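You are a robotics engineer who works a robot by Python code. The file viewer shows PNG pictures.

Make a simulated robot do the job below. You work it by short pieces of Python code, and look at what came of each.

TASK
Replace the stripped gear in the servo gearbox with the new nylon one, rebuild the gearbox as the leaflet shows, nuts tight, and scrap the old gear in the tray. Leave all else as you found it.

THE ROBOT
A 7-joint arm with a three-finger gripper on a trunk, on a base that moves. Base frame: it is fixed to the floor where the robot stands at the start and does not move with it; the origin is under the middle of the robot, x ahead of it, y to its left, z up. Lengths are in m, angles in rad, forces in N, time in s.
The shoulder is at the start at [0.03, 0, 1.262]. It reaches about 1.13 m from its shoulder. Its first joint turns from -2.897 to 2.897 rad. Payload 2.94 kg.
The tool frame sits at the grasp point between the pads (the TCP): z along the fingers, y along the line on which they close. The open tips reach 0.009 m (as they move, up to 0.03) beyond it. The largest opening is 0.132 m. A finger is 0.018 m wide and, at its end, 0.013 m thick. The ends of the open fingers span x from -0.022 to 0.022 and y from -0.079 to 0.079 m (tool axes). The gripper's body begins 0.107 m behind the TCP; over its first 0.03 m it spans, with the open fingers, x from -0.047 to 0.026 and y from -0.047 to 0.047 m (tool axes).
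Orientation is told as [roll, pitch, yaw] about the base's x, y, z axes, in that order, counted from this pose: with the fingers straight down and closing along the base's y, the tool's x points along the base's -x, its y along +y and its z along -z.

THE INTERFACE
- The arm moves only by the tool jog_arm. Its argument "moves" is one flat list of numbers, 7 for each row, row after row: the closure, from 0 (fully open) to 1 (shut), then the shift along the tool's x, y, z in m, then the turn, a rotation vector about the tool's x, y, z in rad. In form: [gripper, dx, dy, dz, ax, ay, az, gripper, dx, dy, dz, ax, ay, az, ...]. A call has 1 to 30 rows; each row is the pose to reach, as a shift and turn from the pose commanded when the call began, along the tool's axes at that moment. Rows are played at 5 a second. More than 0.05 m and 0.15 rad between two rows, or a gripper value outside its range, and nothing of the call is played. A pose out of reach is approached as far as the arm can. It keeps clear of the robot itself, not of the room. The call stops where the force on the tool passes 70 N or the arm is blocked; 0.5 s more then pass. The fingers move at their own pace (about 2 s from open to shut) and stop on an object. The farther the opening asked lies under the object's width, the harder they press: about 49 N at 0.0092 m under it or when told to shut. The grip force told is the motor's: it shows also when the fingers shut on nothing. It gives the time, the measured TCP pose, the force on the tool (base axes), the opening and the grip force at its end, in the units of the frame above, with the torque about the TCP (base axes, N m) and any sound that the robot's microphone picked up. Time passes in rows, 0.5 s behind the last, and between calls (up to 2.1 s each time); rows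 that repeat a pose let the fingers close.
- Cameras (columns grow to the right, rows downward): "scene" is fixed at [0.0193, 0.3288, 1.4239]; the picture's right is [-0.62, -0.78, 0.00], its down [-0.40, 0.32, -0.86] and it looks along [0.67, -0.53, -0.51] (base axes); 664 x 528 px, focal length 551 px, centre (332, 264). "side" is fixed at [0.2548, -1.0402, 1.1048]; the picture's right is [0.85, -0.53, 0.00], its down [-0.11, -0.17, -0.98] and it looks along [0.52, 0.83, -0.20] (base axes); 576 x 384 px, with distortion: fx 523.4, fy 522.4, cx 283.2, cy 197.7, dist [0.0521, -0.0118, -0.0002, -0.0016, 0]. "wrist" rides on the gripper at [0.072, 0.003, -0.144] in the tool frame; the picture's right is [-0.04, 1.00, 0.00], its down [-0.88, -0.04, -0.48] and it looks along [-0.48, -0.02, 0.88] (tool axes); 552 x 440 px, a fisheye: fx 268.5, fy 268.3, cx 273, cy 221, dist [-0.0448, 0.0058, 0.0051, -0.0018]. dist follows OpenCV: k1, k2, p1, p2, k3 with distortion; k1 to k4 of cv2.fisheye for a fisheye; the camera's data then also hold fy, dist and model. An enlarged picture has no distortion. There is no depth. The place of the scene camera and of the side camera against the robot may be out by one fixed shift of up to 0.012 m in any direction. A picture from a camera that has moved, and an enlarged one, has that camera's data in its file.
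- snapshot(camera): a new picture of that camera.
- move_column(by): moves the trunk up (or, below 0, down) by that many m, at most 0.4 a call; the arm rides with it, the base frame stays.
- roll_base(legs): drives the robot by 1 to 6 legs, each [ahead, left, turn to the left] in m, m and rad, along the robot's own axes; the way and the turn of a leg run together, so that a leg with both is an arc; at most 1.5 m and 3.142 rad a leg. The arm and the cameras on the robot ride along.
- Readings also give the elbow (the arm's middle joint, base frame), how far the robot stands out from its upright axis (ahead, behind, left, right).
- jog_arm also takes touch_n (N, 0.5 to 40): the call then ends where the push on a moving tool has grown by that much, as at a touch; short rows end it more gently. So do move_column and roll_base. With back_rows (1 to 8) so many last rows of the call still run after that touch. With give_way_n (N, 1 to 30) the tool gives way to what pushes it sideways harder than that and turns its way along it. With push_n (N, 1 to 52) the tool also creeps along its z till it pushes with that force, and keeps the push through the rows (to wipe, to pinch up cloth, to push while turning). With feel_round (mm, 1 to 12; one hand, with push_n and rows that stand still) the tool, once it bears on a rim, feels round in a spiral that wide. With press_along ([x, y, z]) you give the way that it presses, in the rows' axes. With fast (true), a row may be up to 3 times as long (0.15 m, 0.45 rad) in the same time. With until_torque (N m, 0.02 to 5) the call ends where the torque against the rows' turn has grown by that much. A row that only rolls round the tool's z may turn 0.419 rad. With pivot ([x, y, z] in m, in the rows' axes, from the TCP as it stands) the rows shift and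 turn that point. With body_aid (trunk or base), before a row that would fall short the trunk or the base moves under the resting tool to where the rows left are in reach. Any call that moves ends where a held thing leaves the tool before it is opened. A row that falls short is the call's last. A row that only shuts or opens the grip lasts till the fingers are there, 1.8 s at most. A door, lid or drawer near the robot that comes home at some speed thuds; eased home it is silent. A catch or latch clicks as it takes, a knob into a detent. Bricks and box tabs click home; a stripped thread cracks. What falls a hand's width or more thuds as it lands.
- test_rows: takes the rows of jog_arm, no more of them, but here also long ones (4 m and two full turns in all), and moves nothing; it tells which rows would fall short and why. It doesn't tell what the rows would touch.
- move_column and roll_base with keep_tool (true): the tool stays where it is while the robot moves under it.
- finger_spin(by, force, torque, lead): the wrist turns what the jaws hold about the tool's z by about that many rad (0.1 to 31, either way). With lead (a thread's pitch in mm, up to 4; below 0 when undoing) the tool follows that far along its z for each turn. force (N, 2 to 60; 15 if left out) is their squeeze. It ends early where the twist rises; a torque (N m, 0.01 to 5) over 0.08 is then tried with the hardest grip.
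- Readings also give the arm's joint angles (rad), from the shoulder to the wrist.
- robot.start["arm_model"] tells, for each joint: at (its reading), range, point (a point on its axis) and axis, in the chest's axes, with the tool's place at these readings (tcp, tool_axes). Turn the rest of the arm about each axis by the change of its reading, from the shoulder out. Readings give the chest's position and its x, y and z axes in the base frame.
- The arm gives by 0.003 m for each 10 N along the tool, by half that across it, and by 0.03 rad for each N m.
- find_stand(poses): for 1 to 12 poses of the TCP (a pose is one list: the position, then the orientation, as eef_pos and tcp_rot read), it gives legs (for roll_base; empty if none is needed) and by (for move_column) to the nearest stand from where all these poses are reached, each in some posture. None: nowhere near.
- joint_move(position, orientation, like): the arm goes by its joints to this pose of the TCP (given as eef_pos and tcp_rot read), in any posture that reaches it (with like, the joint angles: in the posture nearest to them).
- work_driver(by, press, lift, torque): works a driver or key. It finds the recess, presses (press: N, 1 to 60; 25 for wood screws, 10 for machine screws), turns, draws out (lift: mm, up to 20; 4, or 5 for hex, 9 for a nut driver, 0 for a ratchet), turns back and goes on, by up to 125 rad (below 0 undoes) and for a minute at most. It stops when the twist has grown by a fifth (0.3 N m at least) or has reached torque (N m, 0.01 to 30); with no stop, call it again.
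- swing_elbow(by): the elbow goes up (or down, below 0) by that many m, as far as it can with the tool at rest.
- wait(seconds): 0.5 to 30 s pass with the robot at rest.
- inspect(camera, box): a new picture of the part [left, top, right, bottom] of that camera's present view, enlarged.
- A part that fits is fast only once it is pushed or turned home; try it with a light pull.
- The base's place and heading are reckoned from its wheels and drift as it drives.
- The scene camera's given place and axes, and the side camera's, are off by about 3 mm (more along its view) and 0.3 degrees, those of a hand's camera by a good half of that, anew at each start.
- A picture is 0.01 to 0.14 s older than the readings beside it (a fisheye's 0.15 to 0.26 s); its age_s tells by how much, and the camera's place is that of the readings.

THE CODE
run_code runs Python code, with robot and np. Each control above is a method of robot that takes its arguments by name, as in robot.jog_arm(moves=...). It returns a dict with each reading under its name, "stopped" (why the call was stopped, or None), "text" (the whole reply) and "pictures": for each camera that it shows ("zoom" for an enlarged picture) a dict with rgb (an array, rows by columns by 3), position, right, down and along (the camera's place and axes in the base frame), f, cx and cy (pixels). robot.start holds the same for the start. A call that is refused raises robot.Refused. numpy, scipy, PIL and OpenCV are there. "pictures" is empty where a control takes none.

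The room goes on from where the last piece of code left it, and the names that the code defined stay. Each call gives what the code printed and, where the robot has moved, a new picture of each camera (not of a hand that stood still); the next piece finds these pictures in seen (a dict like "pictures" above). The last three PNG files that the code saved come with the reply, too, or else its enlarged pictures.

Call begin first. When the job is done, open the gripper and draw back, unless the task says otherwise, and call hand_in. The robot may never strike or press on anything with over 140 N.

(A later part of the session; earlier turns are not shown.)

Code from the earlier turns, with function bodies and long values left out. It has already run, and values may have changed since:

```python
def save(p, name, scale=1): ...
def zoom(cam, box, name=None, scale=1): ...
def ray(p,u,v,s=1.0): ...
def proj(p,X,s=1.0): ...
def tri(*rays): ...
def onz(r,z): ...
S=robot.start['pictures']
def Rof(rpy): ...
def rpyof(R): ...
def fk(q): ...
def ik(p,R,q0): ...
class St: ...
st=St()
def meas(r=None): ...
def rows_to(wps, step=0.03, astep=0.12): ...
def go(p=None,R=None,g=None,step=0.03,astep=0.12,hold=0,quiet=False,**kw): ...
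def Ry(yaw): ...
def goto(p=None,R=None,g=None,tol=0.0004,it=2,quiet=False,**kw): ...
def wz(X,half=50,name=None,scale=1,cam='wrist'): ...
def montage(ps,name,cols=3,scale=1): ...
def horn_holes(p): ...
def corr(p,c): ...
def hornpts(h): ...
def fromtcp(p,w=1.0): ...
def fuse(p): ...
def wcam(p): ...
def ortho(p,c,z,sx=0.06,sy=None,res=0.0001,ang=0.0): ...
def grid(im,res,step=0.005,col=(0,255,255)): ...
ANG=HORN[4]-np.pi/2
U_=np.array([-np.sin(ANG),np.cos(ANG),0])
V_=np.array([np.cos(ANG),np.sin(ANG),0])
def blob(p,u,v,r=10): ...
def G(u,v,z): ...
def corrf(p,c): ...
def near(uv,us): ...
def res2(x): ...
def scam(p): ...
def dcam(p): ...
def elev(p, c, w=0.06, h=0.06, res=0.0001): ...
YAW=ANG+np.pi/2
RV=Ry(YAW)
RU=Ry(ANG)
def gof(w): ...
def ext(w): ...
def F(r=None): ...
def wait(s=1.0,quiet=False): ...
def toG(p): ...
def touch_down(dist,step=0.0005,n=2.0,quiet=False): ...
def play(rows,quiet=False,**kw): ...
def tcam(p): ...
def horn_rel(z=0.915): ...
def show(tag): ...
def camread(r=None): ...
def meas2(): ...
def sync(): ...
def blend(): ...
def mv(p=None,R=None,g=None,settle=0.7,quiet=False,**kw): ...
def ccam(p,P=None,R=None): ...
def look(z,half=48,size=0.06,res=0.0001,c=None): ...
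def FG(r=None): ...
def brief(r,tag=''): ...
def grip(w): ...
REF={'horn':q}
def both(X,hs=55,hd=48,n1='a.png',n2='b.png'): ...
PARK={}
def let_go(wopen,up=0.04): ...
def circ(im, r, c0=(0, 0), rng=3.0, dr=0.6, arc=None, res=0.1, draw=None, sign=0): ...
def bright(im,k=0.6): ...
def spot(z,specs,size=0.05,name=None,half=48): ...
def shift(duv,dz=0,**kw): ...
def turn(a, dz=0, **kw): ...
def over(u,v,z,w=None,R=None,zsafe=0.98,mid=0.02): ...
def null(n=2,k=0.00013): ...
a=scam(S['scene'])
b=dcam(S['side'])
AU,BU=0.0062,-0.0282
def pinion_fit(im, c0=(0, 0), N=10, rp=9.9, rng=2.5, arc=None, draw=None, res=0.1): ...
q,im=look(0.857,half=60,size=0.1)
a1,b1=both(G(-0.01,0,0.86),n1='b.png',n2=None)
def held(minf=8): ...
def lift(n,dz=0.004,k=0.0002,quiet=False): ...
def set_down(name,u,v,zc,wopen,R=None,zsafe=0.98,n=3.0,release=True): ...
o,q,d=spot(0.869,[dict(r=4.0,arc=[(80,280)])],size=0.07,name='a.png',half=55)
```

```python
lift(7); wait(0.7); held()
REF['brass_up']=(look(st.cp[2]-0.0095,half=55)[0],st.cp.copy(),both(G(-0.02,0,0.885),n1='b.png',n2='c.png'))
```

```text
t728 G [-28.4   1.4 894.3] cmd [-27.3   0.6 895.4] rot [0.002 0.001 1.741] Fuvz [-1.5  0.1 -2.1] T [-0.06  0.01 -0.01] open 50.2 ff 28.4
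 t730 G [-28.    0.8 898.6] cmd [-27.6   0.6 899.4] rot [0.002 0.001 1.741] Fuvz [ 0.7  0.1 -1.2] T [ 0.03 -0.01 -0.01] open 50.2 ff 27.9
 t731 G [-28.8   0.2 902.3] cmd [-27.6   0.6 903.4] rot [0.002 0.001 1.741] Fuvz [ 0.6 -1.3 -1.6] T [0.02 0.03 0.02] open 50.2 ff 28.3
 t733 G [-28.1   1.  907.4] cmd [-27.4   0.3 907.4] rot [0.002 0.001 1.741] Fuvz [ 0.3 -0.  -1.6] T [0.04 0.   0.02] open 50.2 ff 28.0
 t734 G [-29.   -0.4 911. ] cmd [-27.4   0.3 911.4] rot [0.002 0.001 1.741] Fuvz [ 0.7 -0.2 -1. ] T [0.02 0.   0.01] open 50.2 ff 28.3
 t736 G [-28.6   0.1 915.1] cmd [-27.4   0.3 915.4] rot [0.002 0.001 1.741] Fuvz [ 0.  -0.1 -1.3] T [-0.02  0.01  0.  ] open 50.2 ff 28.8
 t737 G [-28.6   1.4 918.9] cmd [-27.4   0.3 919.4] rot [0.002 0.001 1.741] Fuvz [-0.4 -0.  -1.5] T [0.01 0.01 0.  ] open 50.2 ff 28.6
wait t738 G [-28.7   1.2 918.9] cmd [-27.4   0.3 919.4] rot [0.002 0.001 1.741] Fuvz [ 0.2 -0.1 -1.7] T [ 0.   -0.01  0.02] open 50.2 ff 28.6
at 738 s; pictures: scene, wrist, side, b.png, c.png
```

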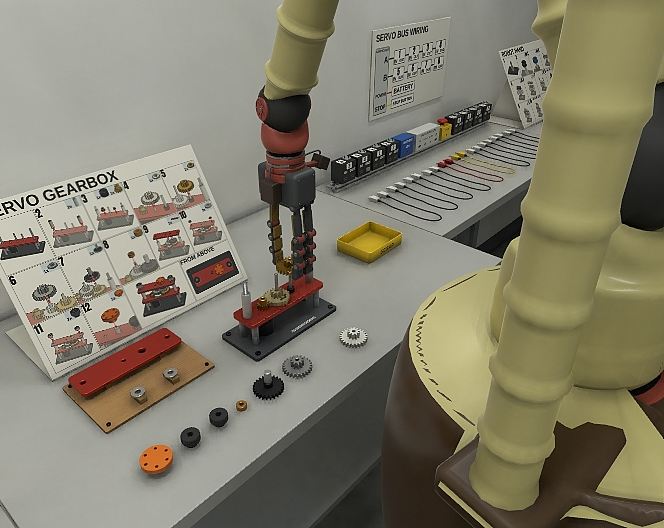

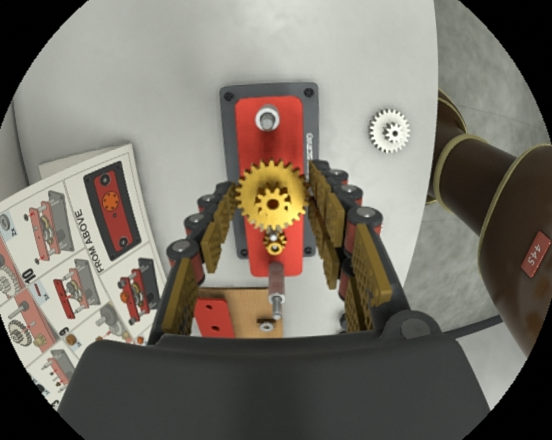

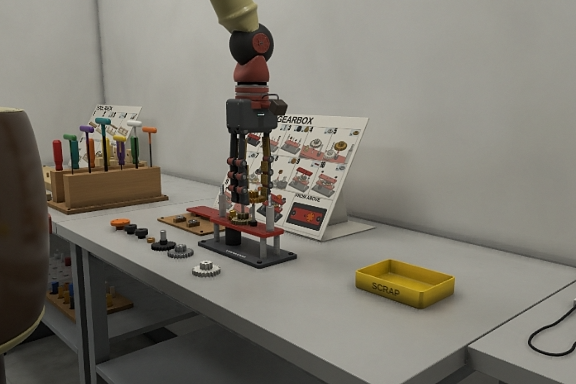

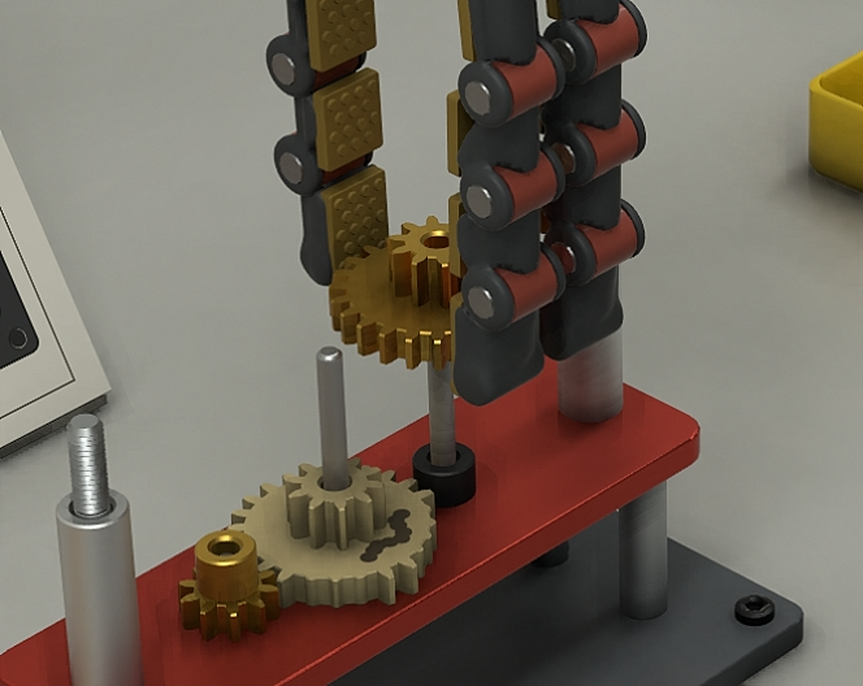

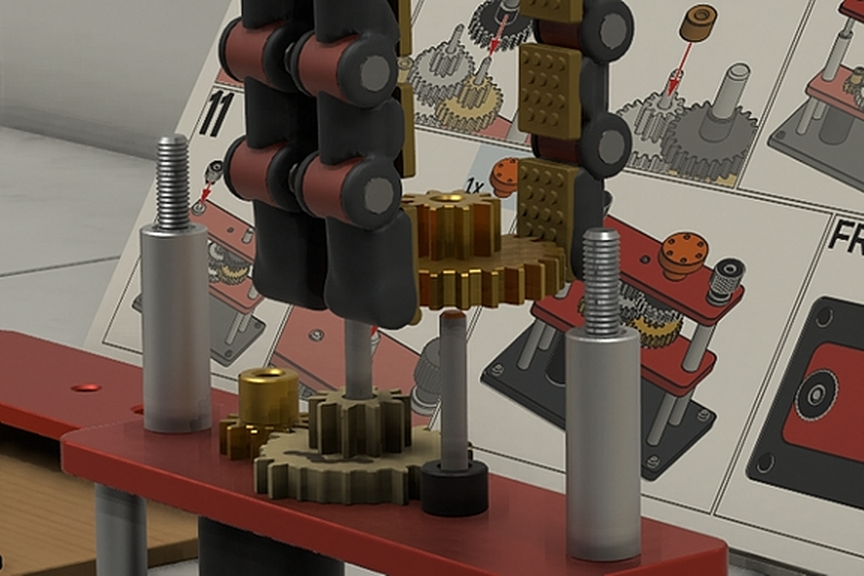

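```python
set_down('brass',0.005,-0.11,0.779+0.030,0.060,zsafe=0.98)
o,q,d=spot(0.799,[dict(r=4.0)],size=0.06,name='b.png')
RW=Ry(YAW-np.pi)
go([st.cp[0],st.cp[1],0.98],quiet=True); go(G(AU,0.001,0.98),RU,quiet=True)
over(AU+0.0005,0.001,0.935,0.062,R=RW)
o,q,d=spot(0.8475,[],size=0.08,half=55,name='a.png'); REF['mesh_old2']=q
```

```text
down t749 G [   5.6 -108.6  809. ] cmd [   5.  -109.8  809. ] rot [0.002 0.001 1.741] Fuvz [-0.   0.1 -0.9] T [-0.02 -0.03  0.  ] open 50.2 ff 28.5
open t751 G [   5.7 -110.6  808.7] cmd [   5.  -109.8  809. ] rot [0.002 0.001 1.741] Fuvz [-0.2 -0.   0.2] T [0.03 0.   0.01] open 59.8 ff 0.1
   circle [0.95 0.75] r 4.05 s 1.96
 t764 G [  4.8   0.5 935.9] cmd [  6.6   0.9 935.1] rot [ 0.004  0.005 -1.399] Fuvz [-0.3  0.1  0.4] T [0. 0. 0.] open 61.4 ff 0.0
at 764 s; pictures: scene, wrist, side, b.png, a.png
```

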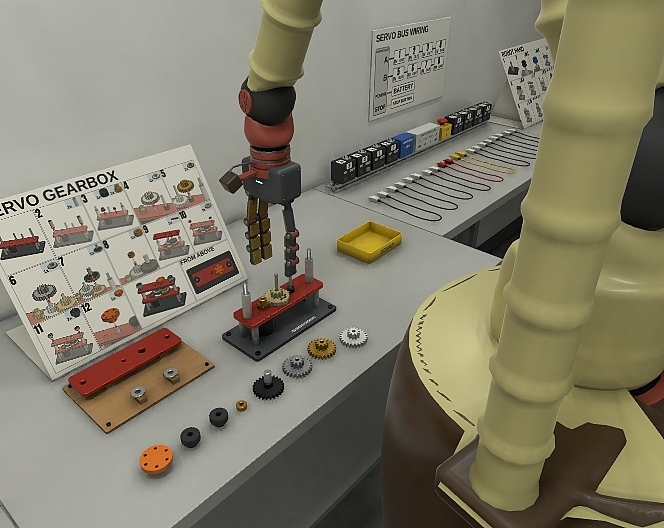

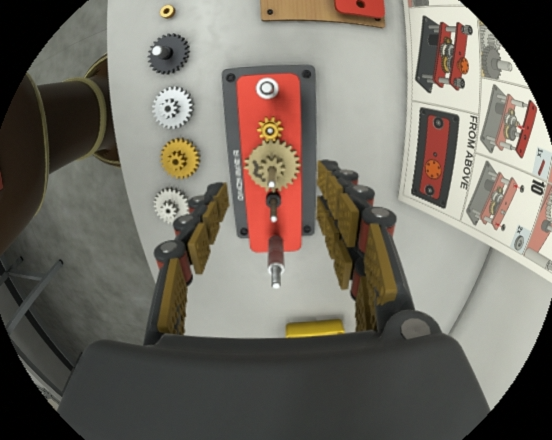

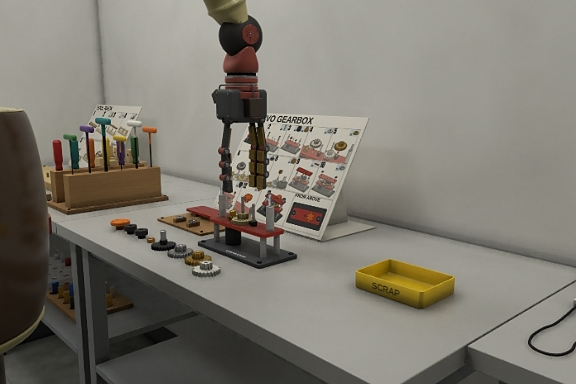

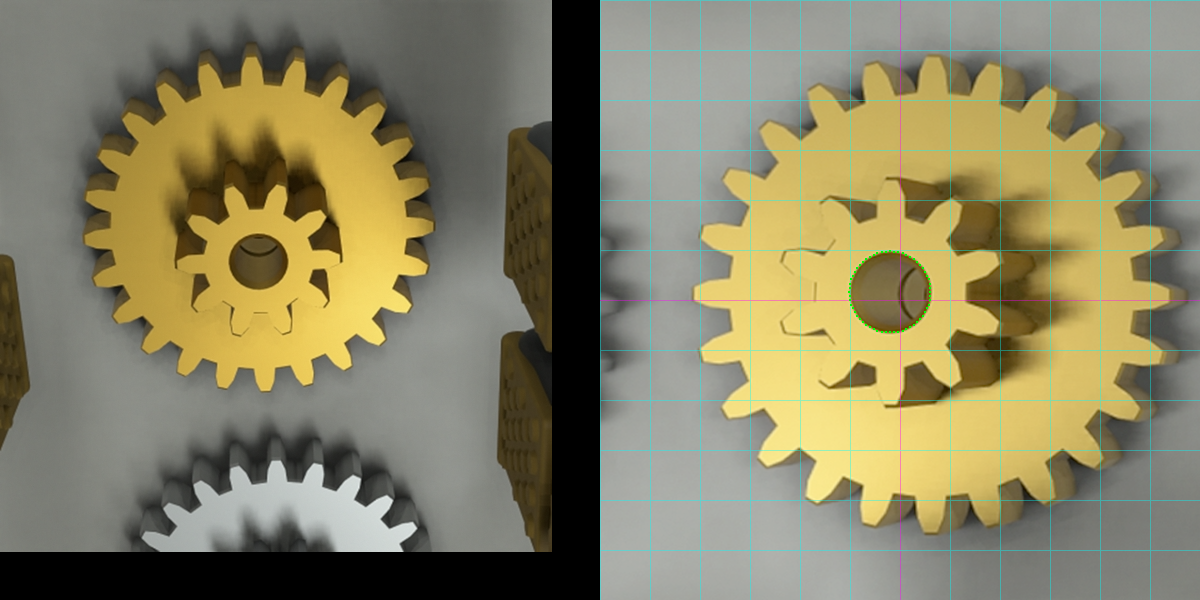

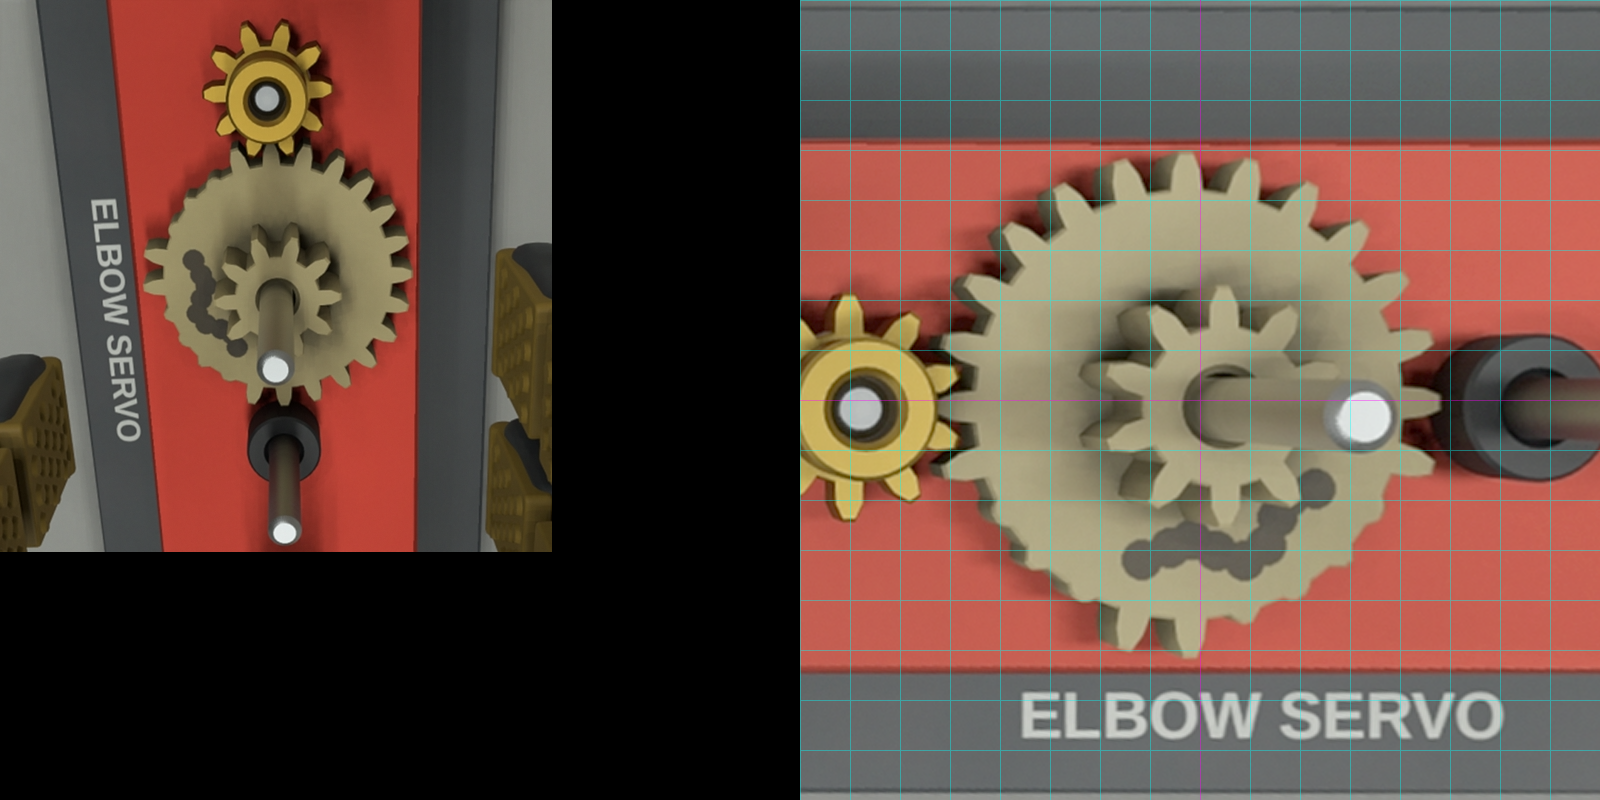

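```python
mv(G(AU+0.0008,0.0008,0.885),RW,quiet=True)
r=mv(G(AU+0.0008,0.0008,0.8712),RW,step=0.003,touch_n=5)
o,q,d=spot(0.8595,[dict(r=4.0,arc=[(-100,100)])],size=0.07)
if np.linalg.norm(o[0])>1.2: shift(o[0]*0.5); o,q,d=spot(0.8595,[dict(r=4.0,arc=[(-100,100)])],size=0.07)
grip(0.043); null(2,0.0002)
o,q,d=spot(0.8595,[dict(r=4.0,arc=[(-100,100)])],size=0.07,name='a.png',half=55)
lift(4)
both(G(0,0,0.865),n1='b.png',n2='c.png');
```

```text
t768 G [  6.    0.4 871.2] cmd [  6.9   0.8 871.2] rot [ 0.004  0.005 -1.399] Fuvz [ 0.1  0.3 -0.3] T [-0.01  0.    0.  ] open 61.4 ff 0.0
   circle [ 0.75 -0.95] r 4.05 s 1.51
   circle [0.1  0.65] r 4.00 s 1.46
grip t772 G [  7.2   0.3 872.6] cmd [  7.4   0.3 871.3] rot [ 0.002  0.003 -1.399] Fuvz [ 0.2 -0.4  0.3] T [ 0.    0.04 -0.01] open 50.6 ff 31.4
   circle [0.35 0.05] r 4.00 s 1.45
 t773 G [  5.8   0.5 877.4] cmd [  7.4   0.3 875.3] rot [ 0.002  0.003 -1.399] Fuvz [-2.7  0.1 -0.7] T [-0.07  0.    0.02] open 50.6 ff 31.9
 t775 G [  6.5   1.2 880.3] cmd [  6.8   0.3 879.3] rot [ 0.002  0.003 -1.399] Fuvz [-0.1 -0.   0.2] T [0.01 0.   0.  ] open 50.6 ff 32.1
 t777 G [  7.9   2.  883.6] cmd [  6.8   0.3 883.3] rot [-0.003  0.004 -1.4  ] Fuvz [ 0.1 -0.4 -0.1] T [-0.04  0.01  0.01] open 50.6 ff 26.8
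 t779 G [  6.5   0.7 887. ] cmd [  6.8   0.3 887.3] rot [-0.003  0.004 -1.4  ] Fuvz [ 0.  -1.6 -1.1] T [0.02 0.03 0.03] open 50.6 ff 26.5
at 779 s; pictures: scene, wrist, side, a.png, b.png, c.png
```

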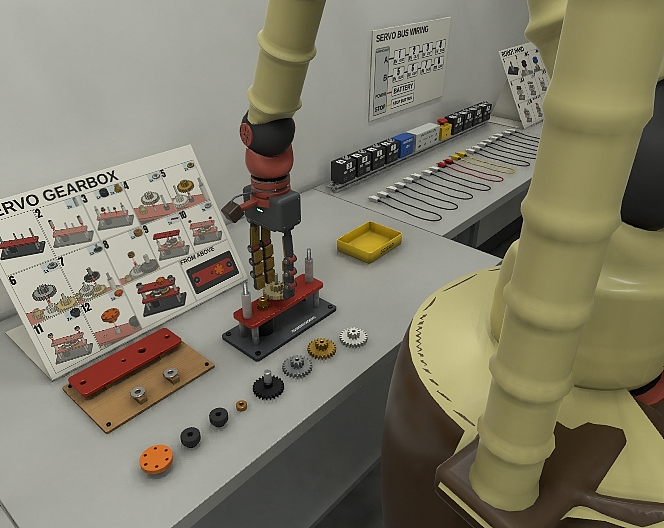

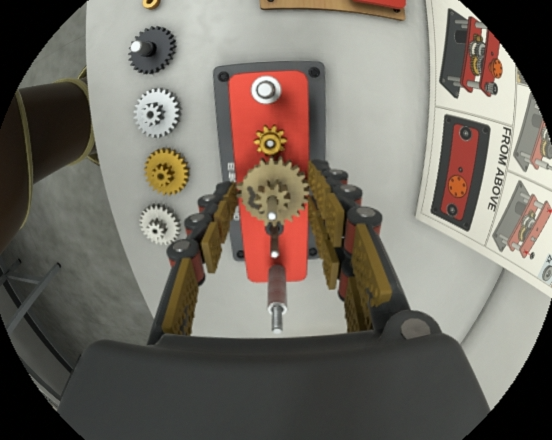

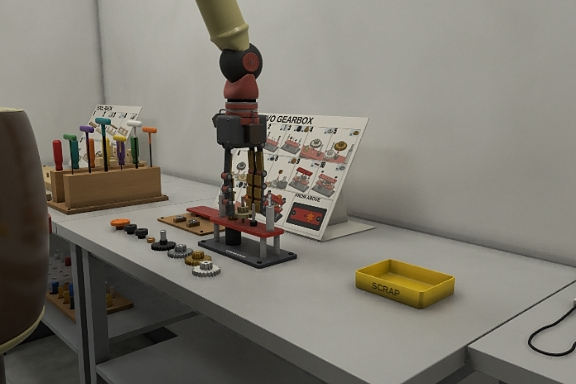

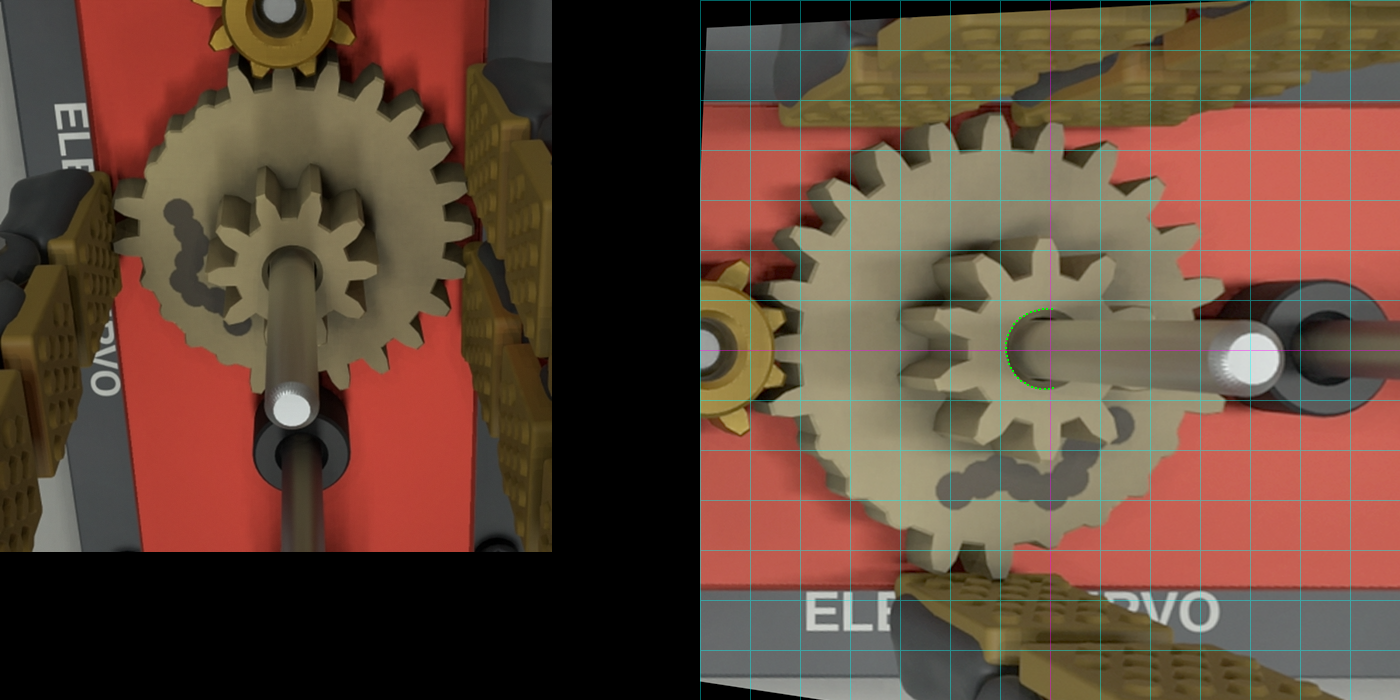

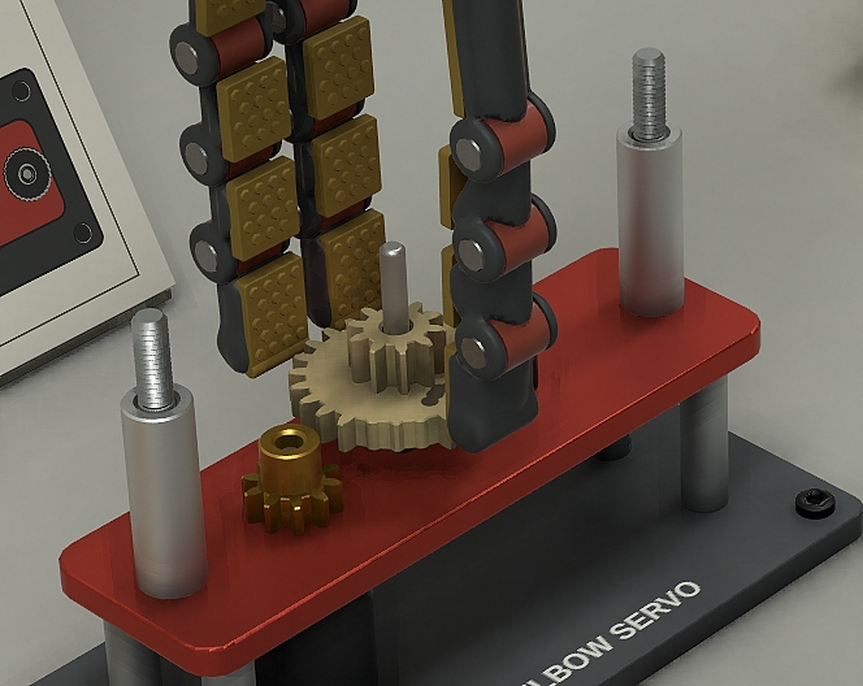

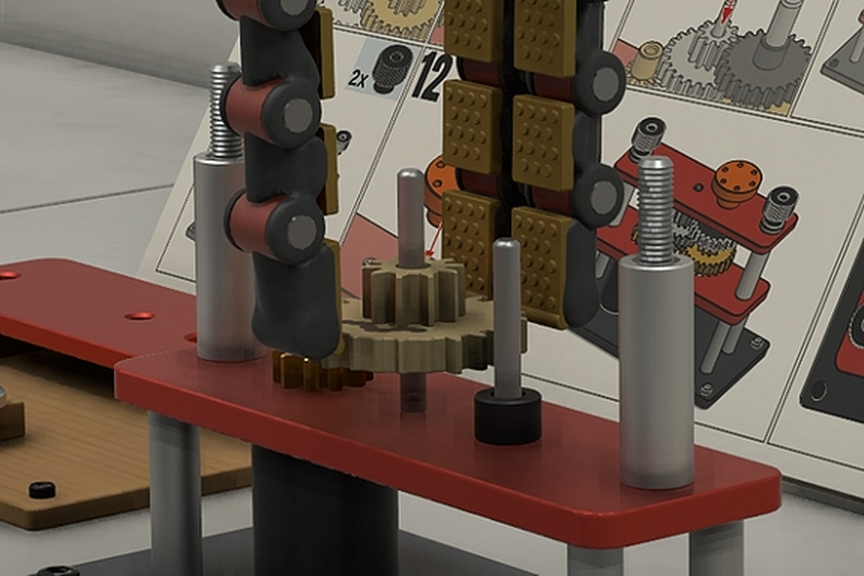

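```python
lift(11,quiet=True); brief(wait(0.7,True)); held()
a=scam(S['scene']); b=dcam(S['side'])
for ua,ub in [((369,255),(356,269)),((403,234),(422,292)),((337,240),(389,259)),((369,221),(455,277))]:
    X,e=tri(ray(a,*ua),ray(b,*ub)); print(toG(X),e)
TC=np.mean([onz(ray(a,*uv),0.803) for uv in [(337,240),(369,221),(403,234),(369,255)]],0); print(TC,toG(TC))
go([st.cp[0],st.cp[1],0.98],quiet=True); held()
t=toG(TC)
go(G(t[0],t[1],0.98),RW); held()
mv(G(t[0],t[1],0.87),RW); held()
q,im=look(0.803,half=130,size=0.16,res=0.0003); montage([q['rgb'],grid(im,0.0003,0.01)],'a.png',2)
```

```text
Traceback (most recent call last):
  File "code60", line 1, in <module>
    lift(11,quiet=True); brief(wait(0.7,True)); held()
    ~~~~^^^^^^^^^^^^^^^
  File "code56", line 7, in lift
    held()
    ~~~~^^
  File "code56", line 2, in held
    if st.r['finger_force']<minf: raise RuntimeError('grip lost: opening %.4f'%st.r['opening'])
                                  ^^^^^^^^^^^^^^^^^^^^^^^^^^^^^^^^^^^^^^^^^^^^^^^^^^^^^^^^^^^^^
RuntimeError: grip lost: opening 0.0425
at 797 s; pictures: scene, wrist, side
```

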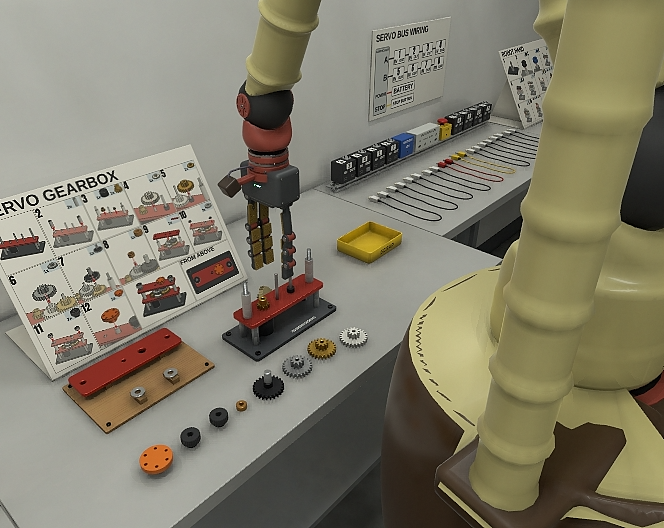

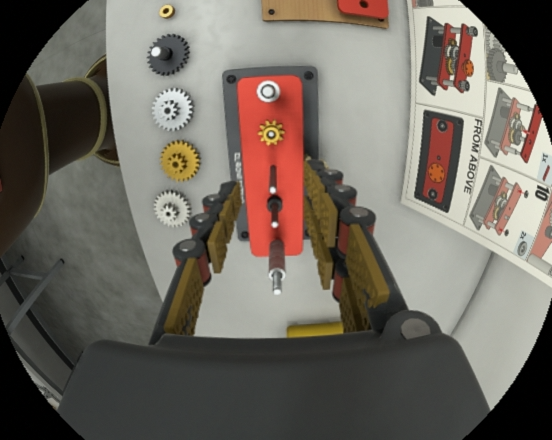

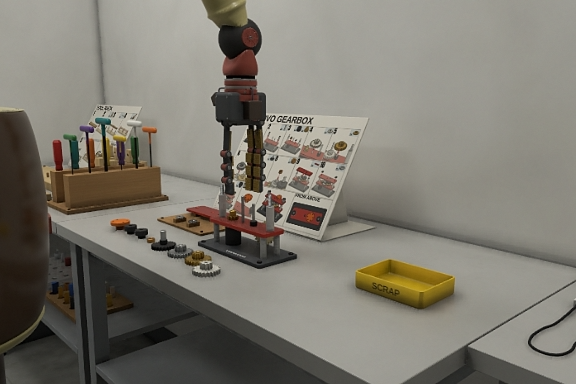

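```python
print(st.r['text']); print(toG(st.cp))
zoom('side',[185,185,335,285],'a.png',1.8)
zoom('scene',[200,240,360,370],'b.png',1.5)
zoom('wrist',[170,30,420,330],'c.png',1.8)
```

```text
t: 796.3
eef_pos: [0.7225, -0.1145, 0.9307]
tcp_rot: [-0.004, 0.001, -1.399]
force: [0.1, -0.1, 0.5]
ft_torque: [0.02, 0.01, 0.02]
opening: 0.0425
finger_force: 0.4
joint angles: [-0.014, 0.367, 0.7, 1.58, 0.003, 0.494, 1.407]
elbow: [0.4805, -0.1163, 1.548]
joints allow a turn about the tool's z of: [1.571, -4.363]
trunk travel left (down, up): [-0.33, 0.21]
robot x, y, heading: [0.1562, -0.1205, -0.001]
stands out: [0.617, 0.287, 0.273, 0.271]
chest position: [0.1616, -0.1213, 1.2658]
chest axes: [[1.0, -0.0041, -0.0049], [0.0041, 1.0, -0.0009], [0.0049, 0.0009, 1.0]]
stopped in row 5: the held thing left the tool; the commanded pose is now the measured one
[0.0086 0.0016 0.9308]
at 797 s; pictures: a.png, b.png, c.png
```

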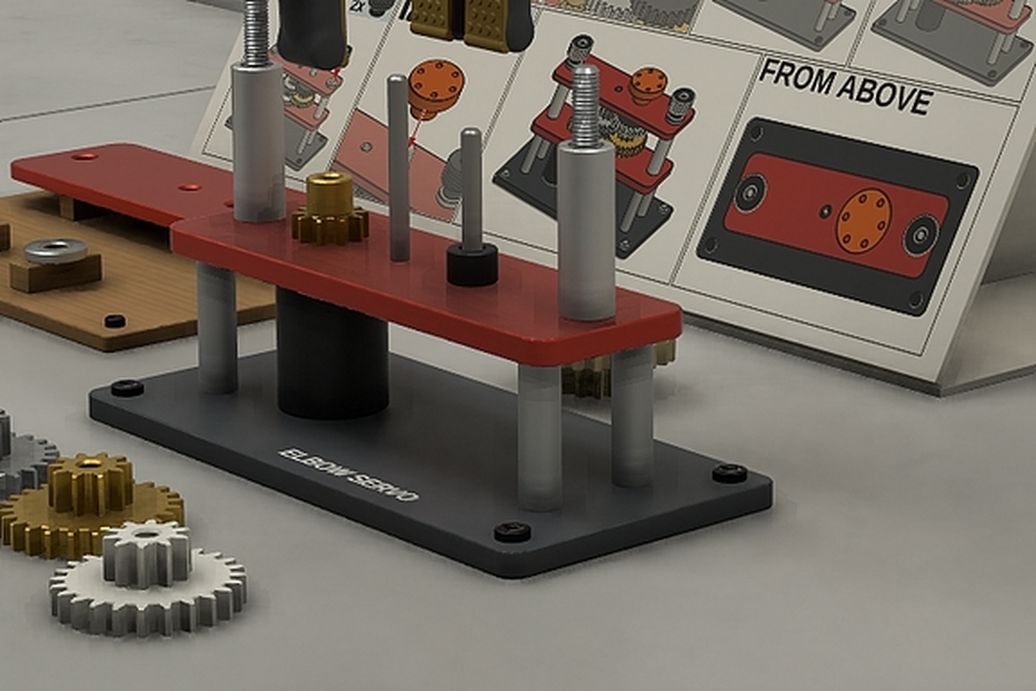

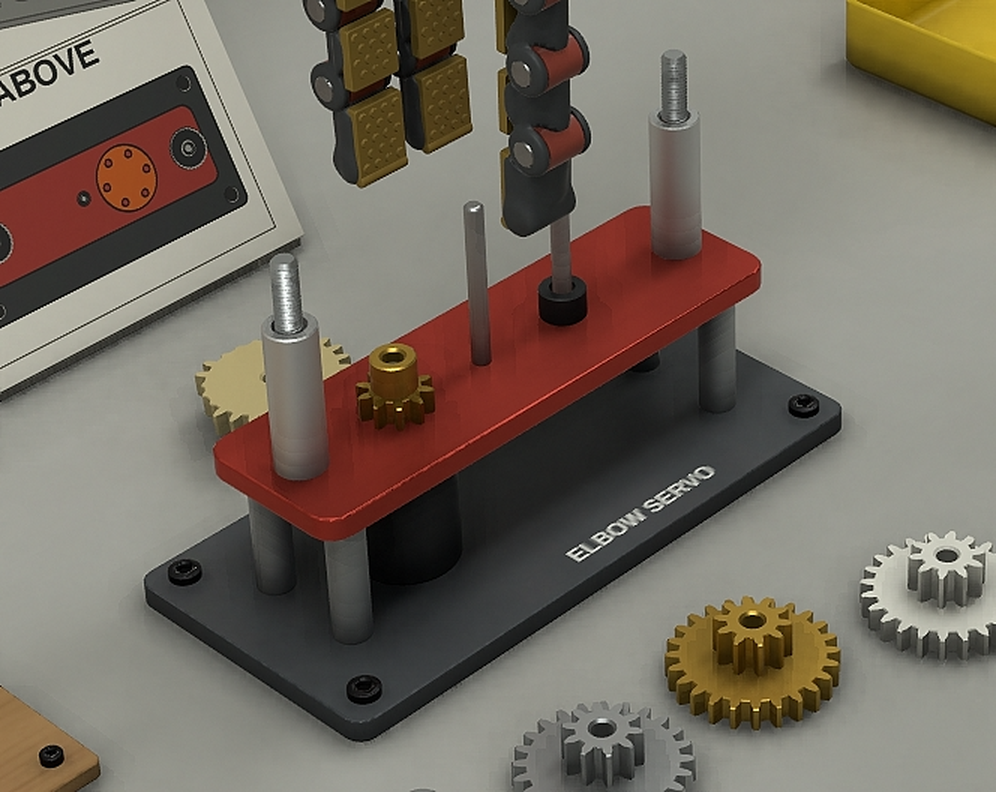

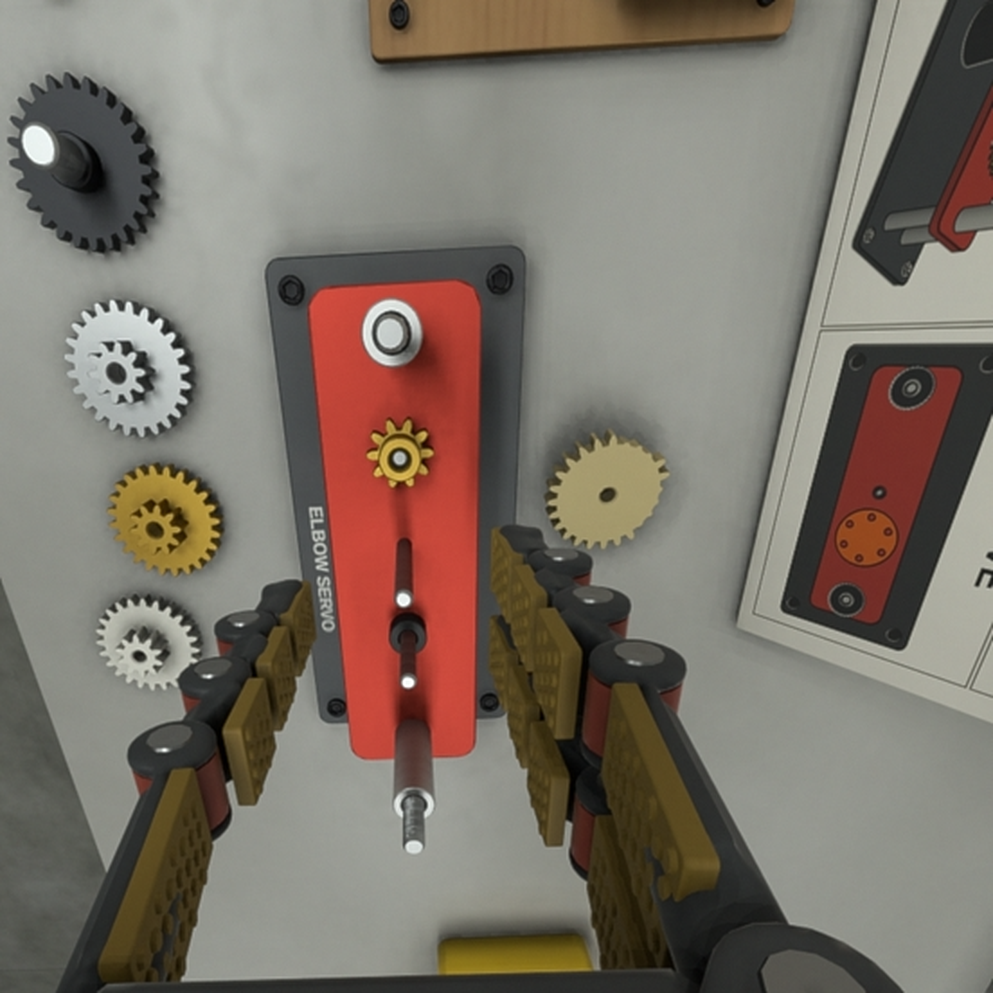

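```python
pz=ccam(zoom('wrist',[170,30,420,330])); OG=toG(onz(ray(pz,608,494,1.8),0.799)); print(OG)
go([st.cp[0],st.cp[1],0.98],g=gof(0.064),quiet=True)
over(OG[0],OG[1],0.93,0.064,R=RU)
o,q,d=spot(0.799,[dict(r=3.5,rng=5)],size=0.08,half=50,name='a.png')
```

```text
[0.0146 0.0885 0.799 ]
 t806 G [ 12.6  88.  930. ] cmd [ 14.3  88.3 930. ] rot [-0.002 -0.001  0.172] Fuvz [0.  0.1 0. ] T [ 0.02  0.02 -0.02] open 64.4 ff 0.0
   circle [ 5.25 -3.05] r 3.35 s 1.23
at 806 s; pictures: scene, wrist, side, a.png
```

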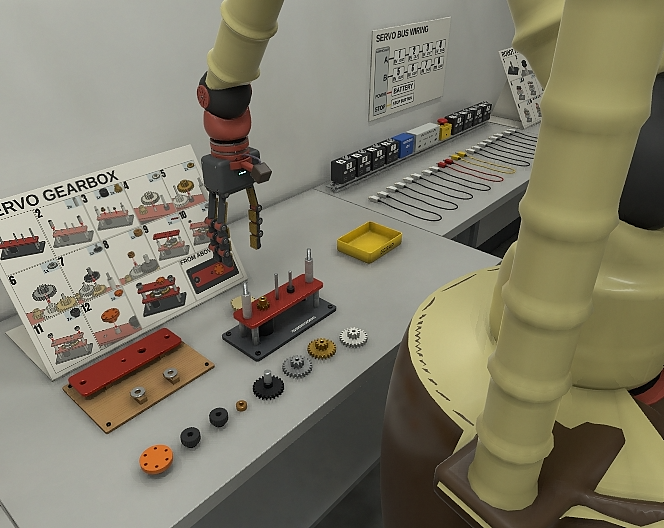

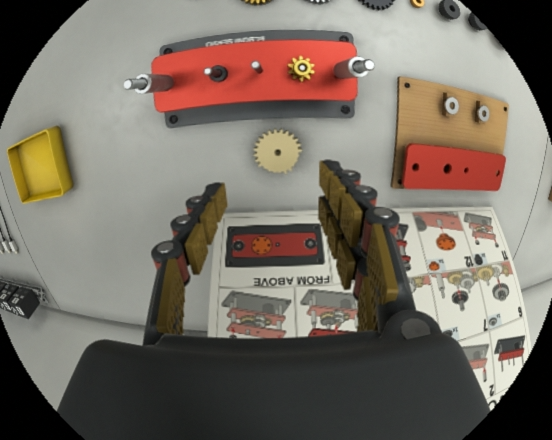

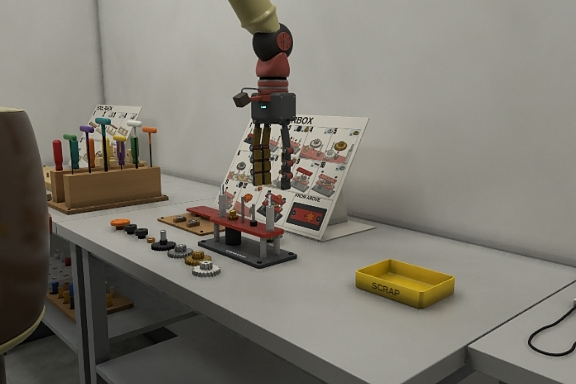

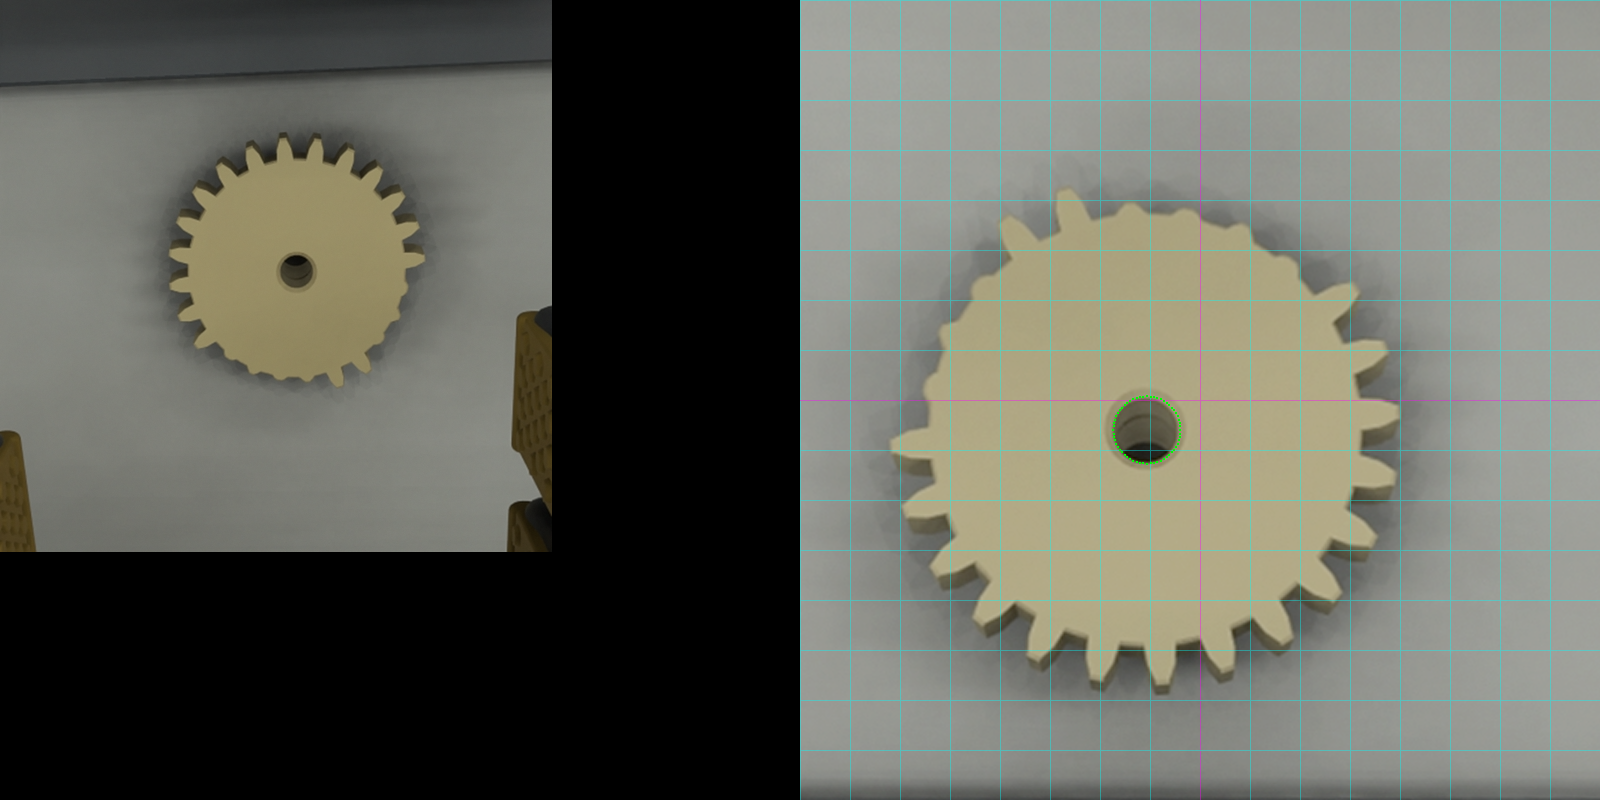

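```python
RO=Ry(ANG+0.33)
mv(G(0.0190,0.0853,0.90),RO,quiet=True)
mv(G(0.0190,0.0853,0.835),RO,step=0.012,quiet=True)
o,q,d=spot(0.799,[dict(r=3.4,rng=4)],size=0.08,half=50)
t=toG(st.cp)[:2]+o[0]/1000*0.8
r=mv(G(t[0],t[1],0.8160),RO,step=0.003,touch_n=4)
o,q,d=spot(0.799,[dict(r=3.4,rng=4)],size=0.08,half=55)
grip(0.045)
go(st.cp+[0,0,0.006],step=0.002,hold=3); wait(2.0); held()
o,q,d=spot(0.805,[dict(r=3.4,rng=4)],size=0.08,half=55,name='a.png')
both(G(0.019,0.085,0.81),n1='b.png',n2='c.png');
```

```text
circle [-0.6  -0.15] r 3.25 s 1.20
 t813 G [ 16.8  85.2 816.6] cmd [ 18.4  85.3 816.1] rot [0.001 0.001 0.502] Fuvz [ 0.  -0.1  0.2] T [-0.02 -0.02 -0.02] open 64.4 ff 0.1
   circle [ 0.85 -0.2 ] r 3.25 s 1.21
grip t815 G [ 16.3  85.  816.5] cmd [ 18.4  85.3 816.1] rot [0.001 0.002 0.502] Fuvz [0.2 0.4 0.2] T [ 0.01  0.   -0.01] open 50.1 ff 18.7
 t817 G [ 17.1  85.5 824.2] cmd [ 18.4  85.3 822.1] rot [0.001 0.002 0.502] Fuvz [ 0.2 -0.  -0. ] T [0.01 0.04 0.01] open 50.1 ff 17.7
wait t819 G [ 17.   85.5 824.2] cmd [ 18.4  85.3 822.1] rot [0.001 0.002 0.502] Fuvz [-0.2  0.1 -0.3] T [0.02 0.   0.03] open 50.1 ff 17.9
   circle [0.3  0.55] r 3.25 s 1.10
at 819 s; pictures: scene, wrist, side, a.png, b.png, c.png
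```

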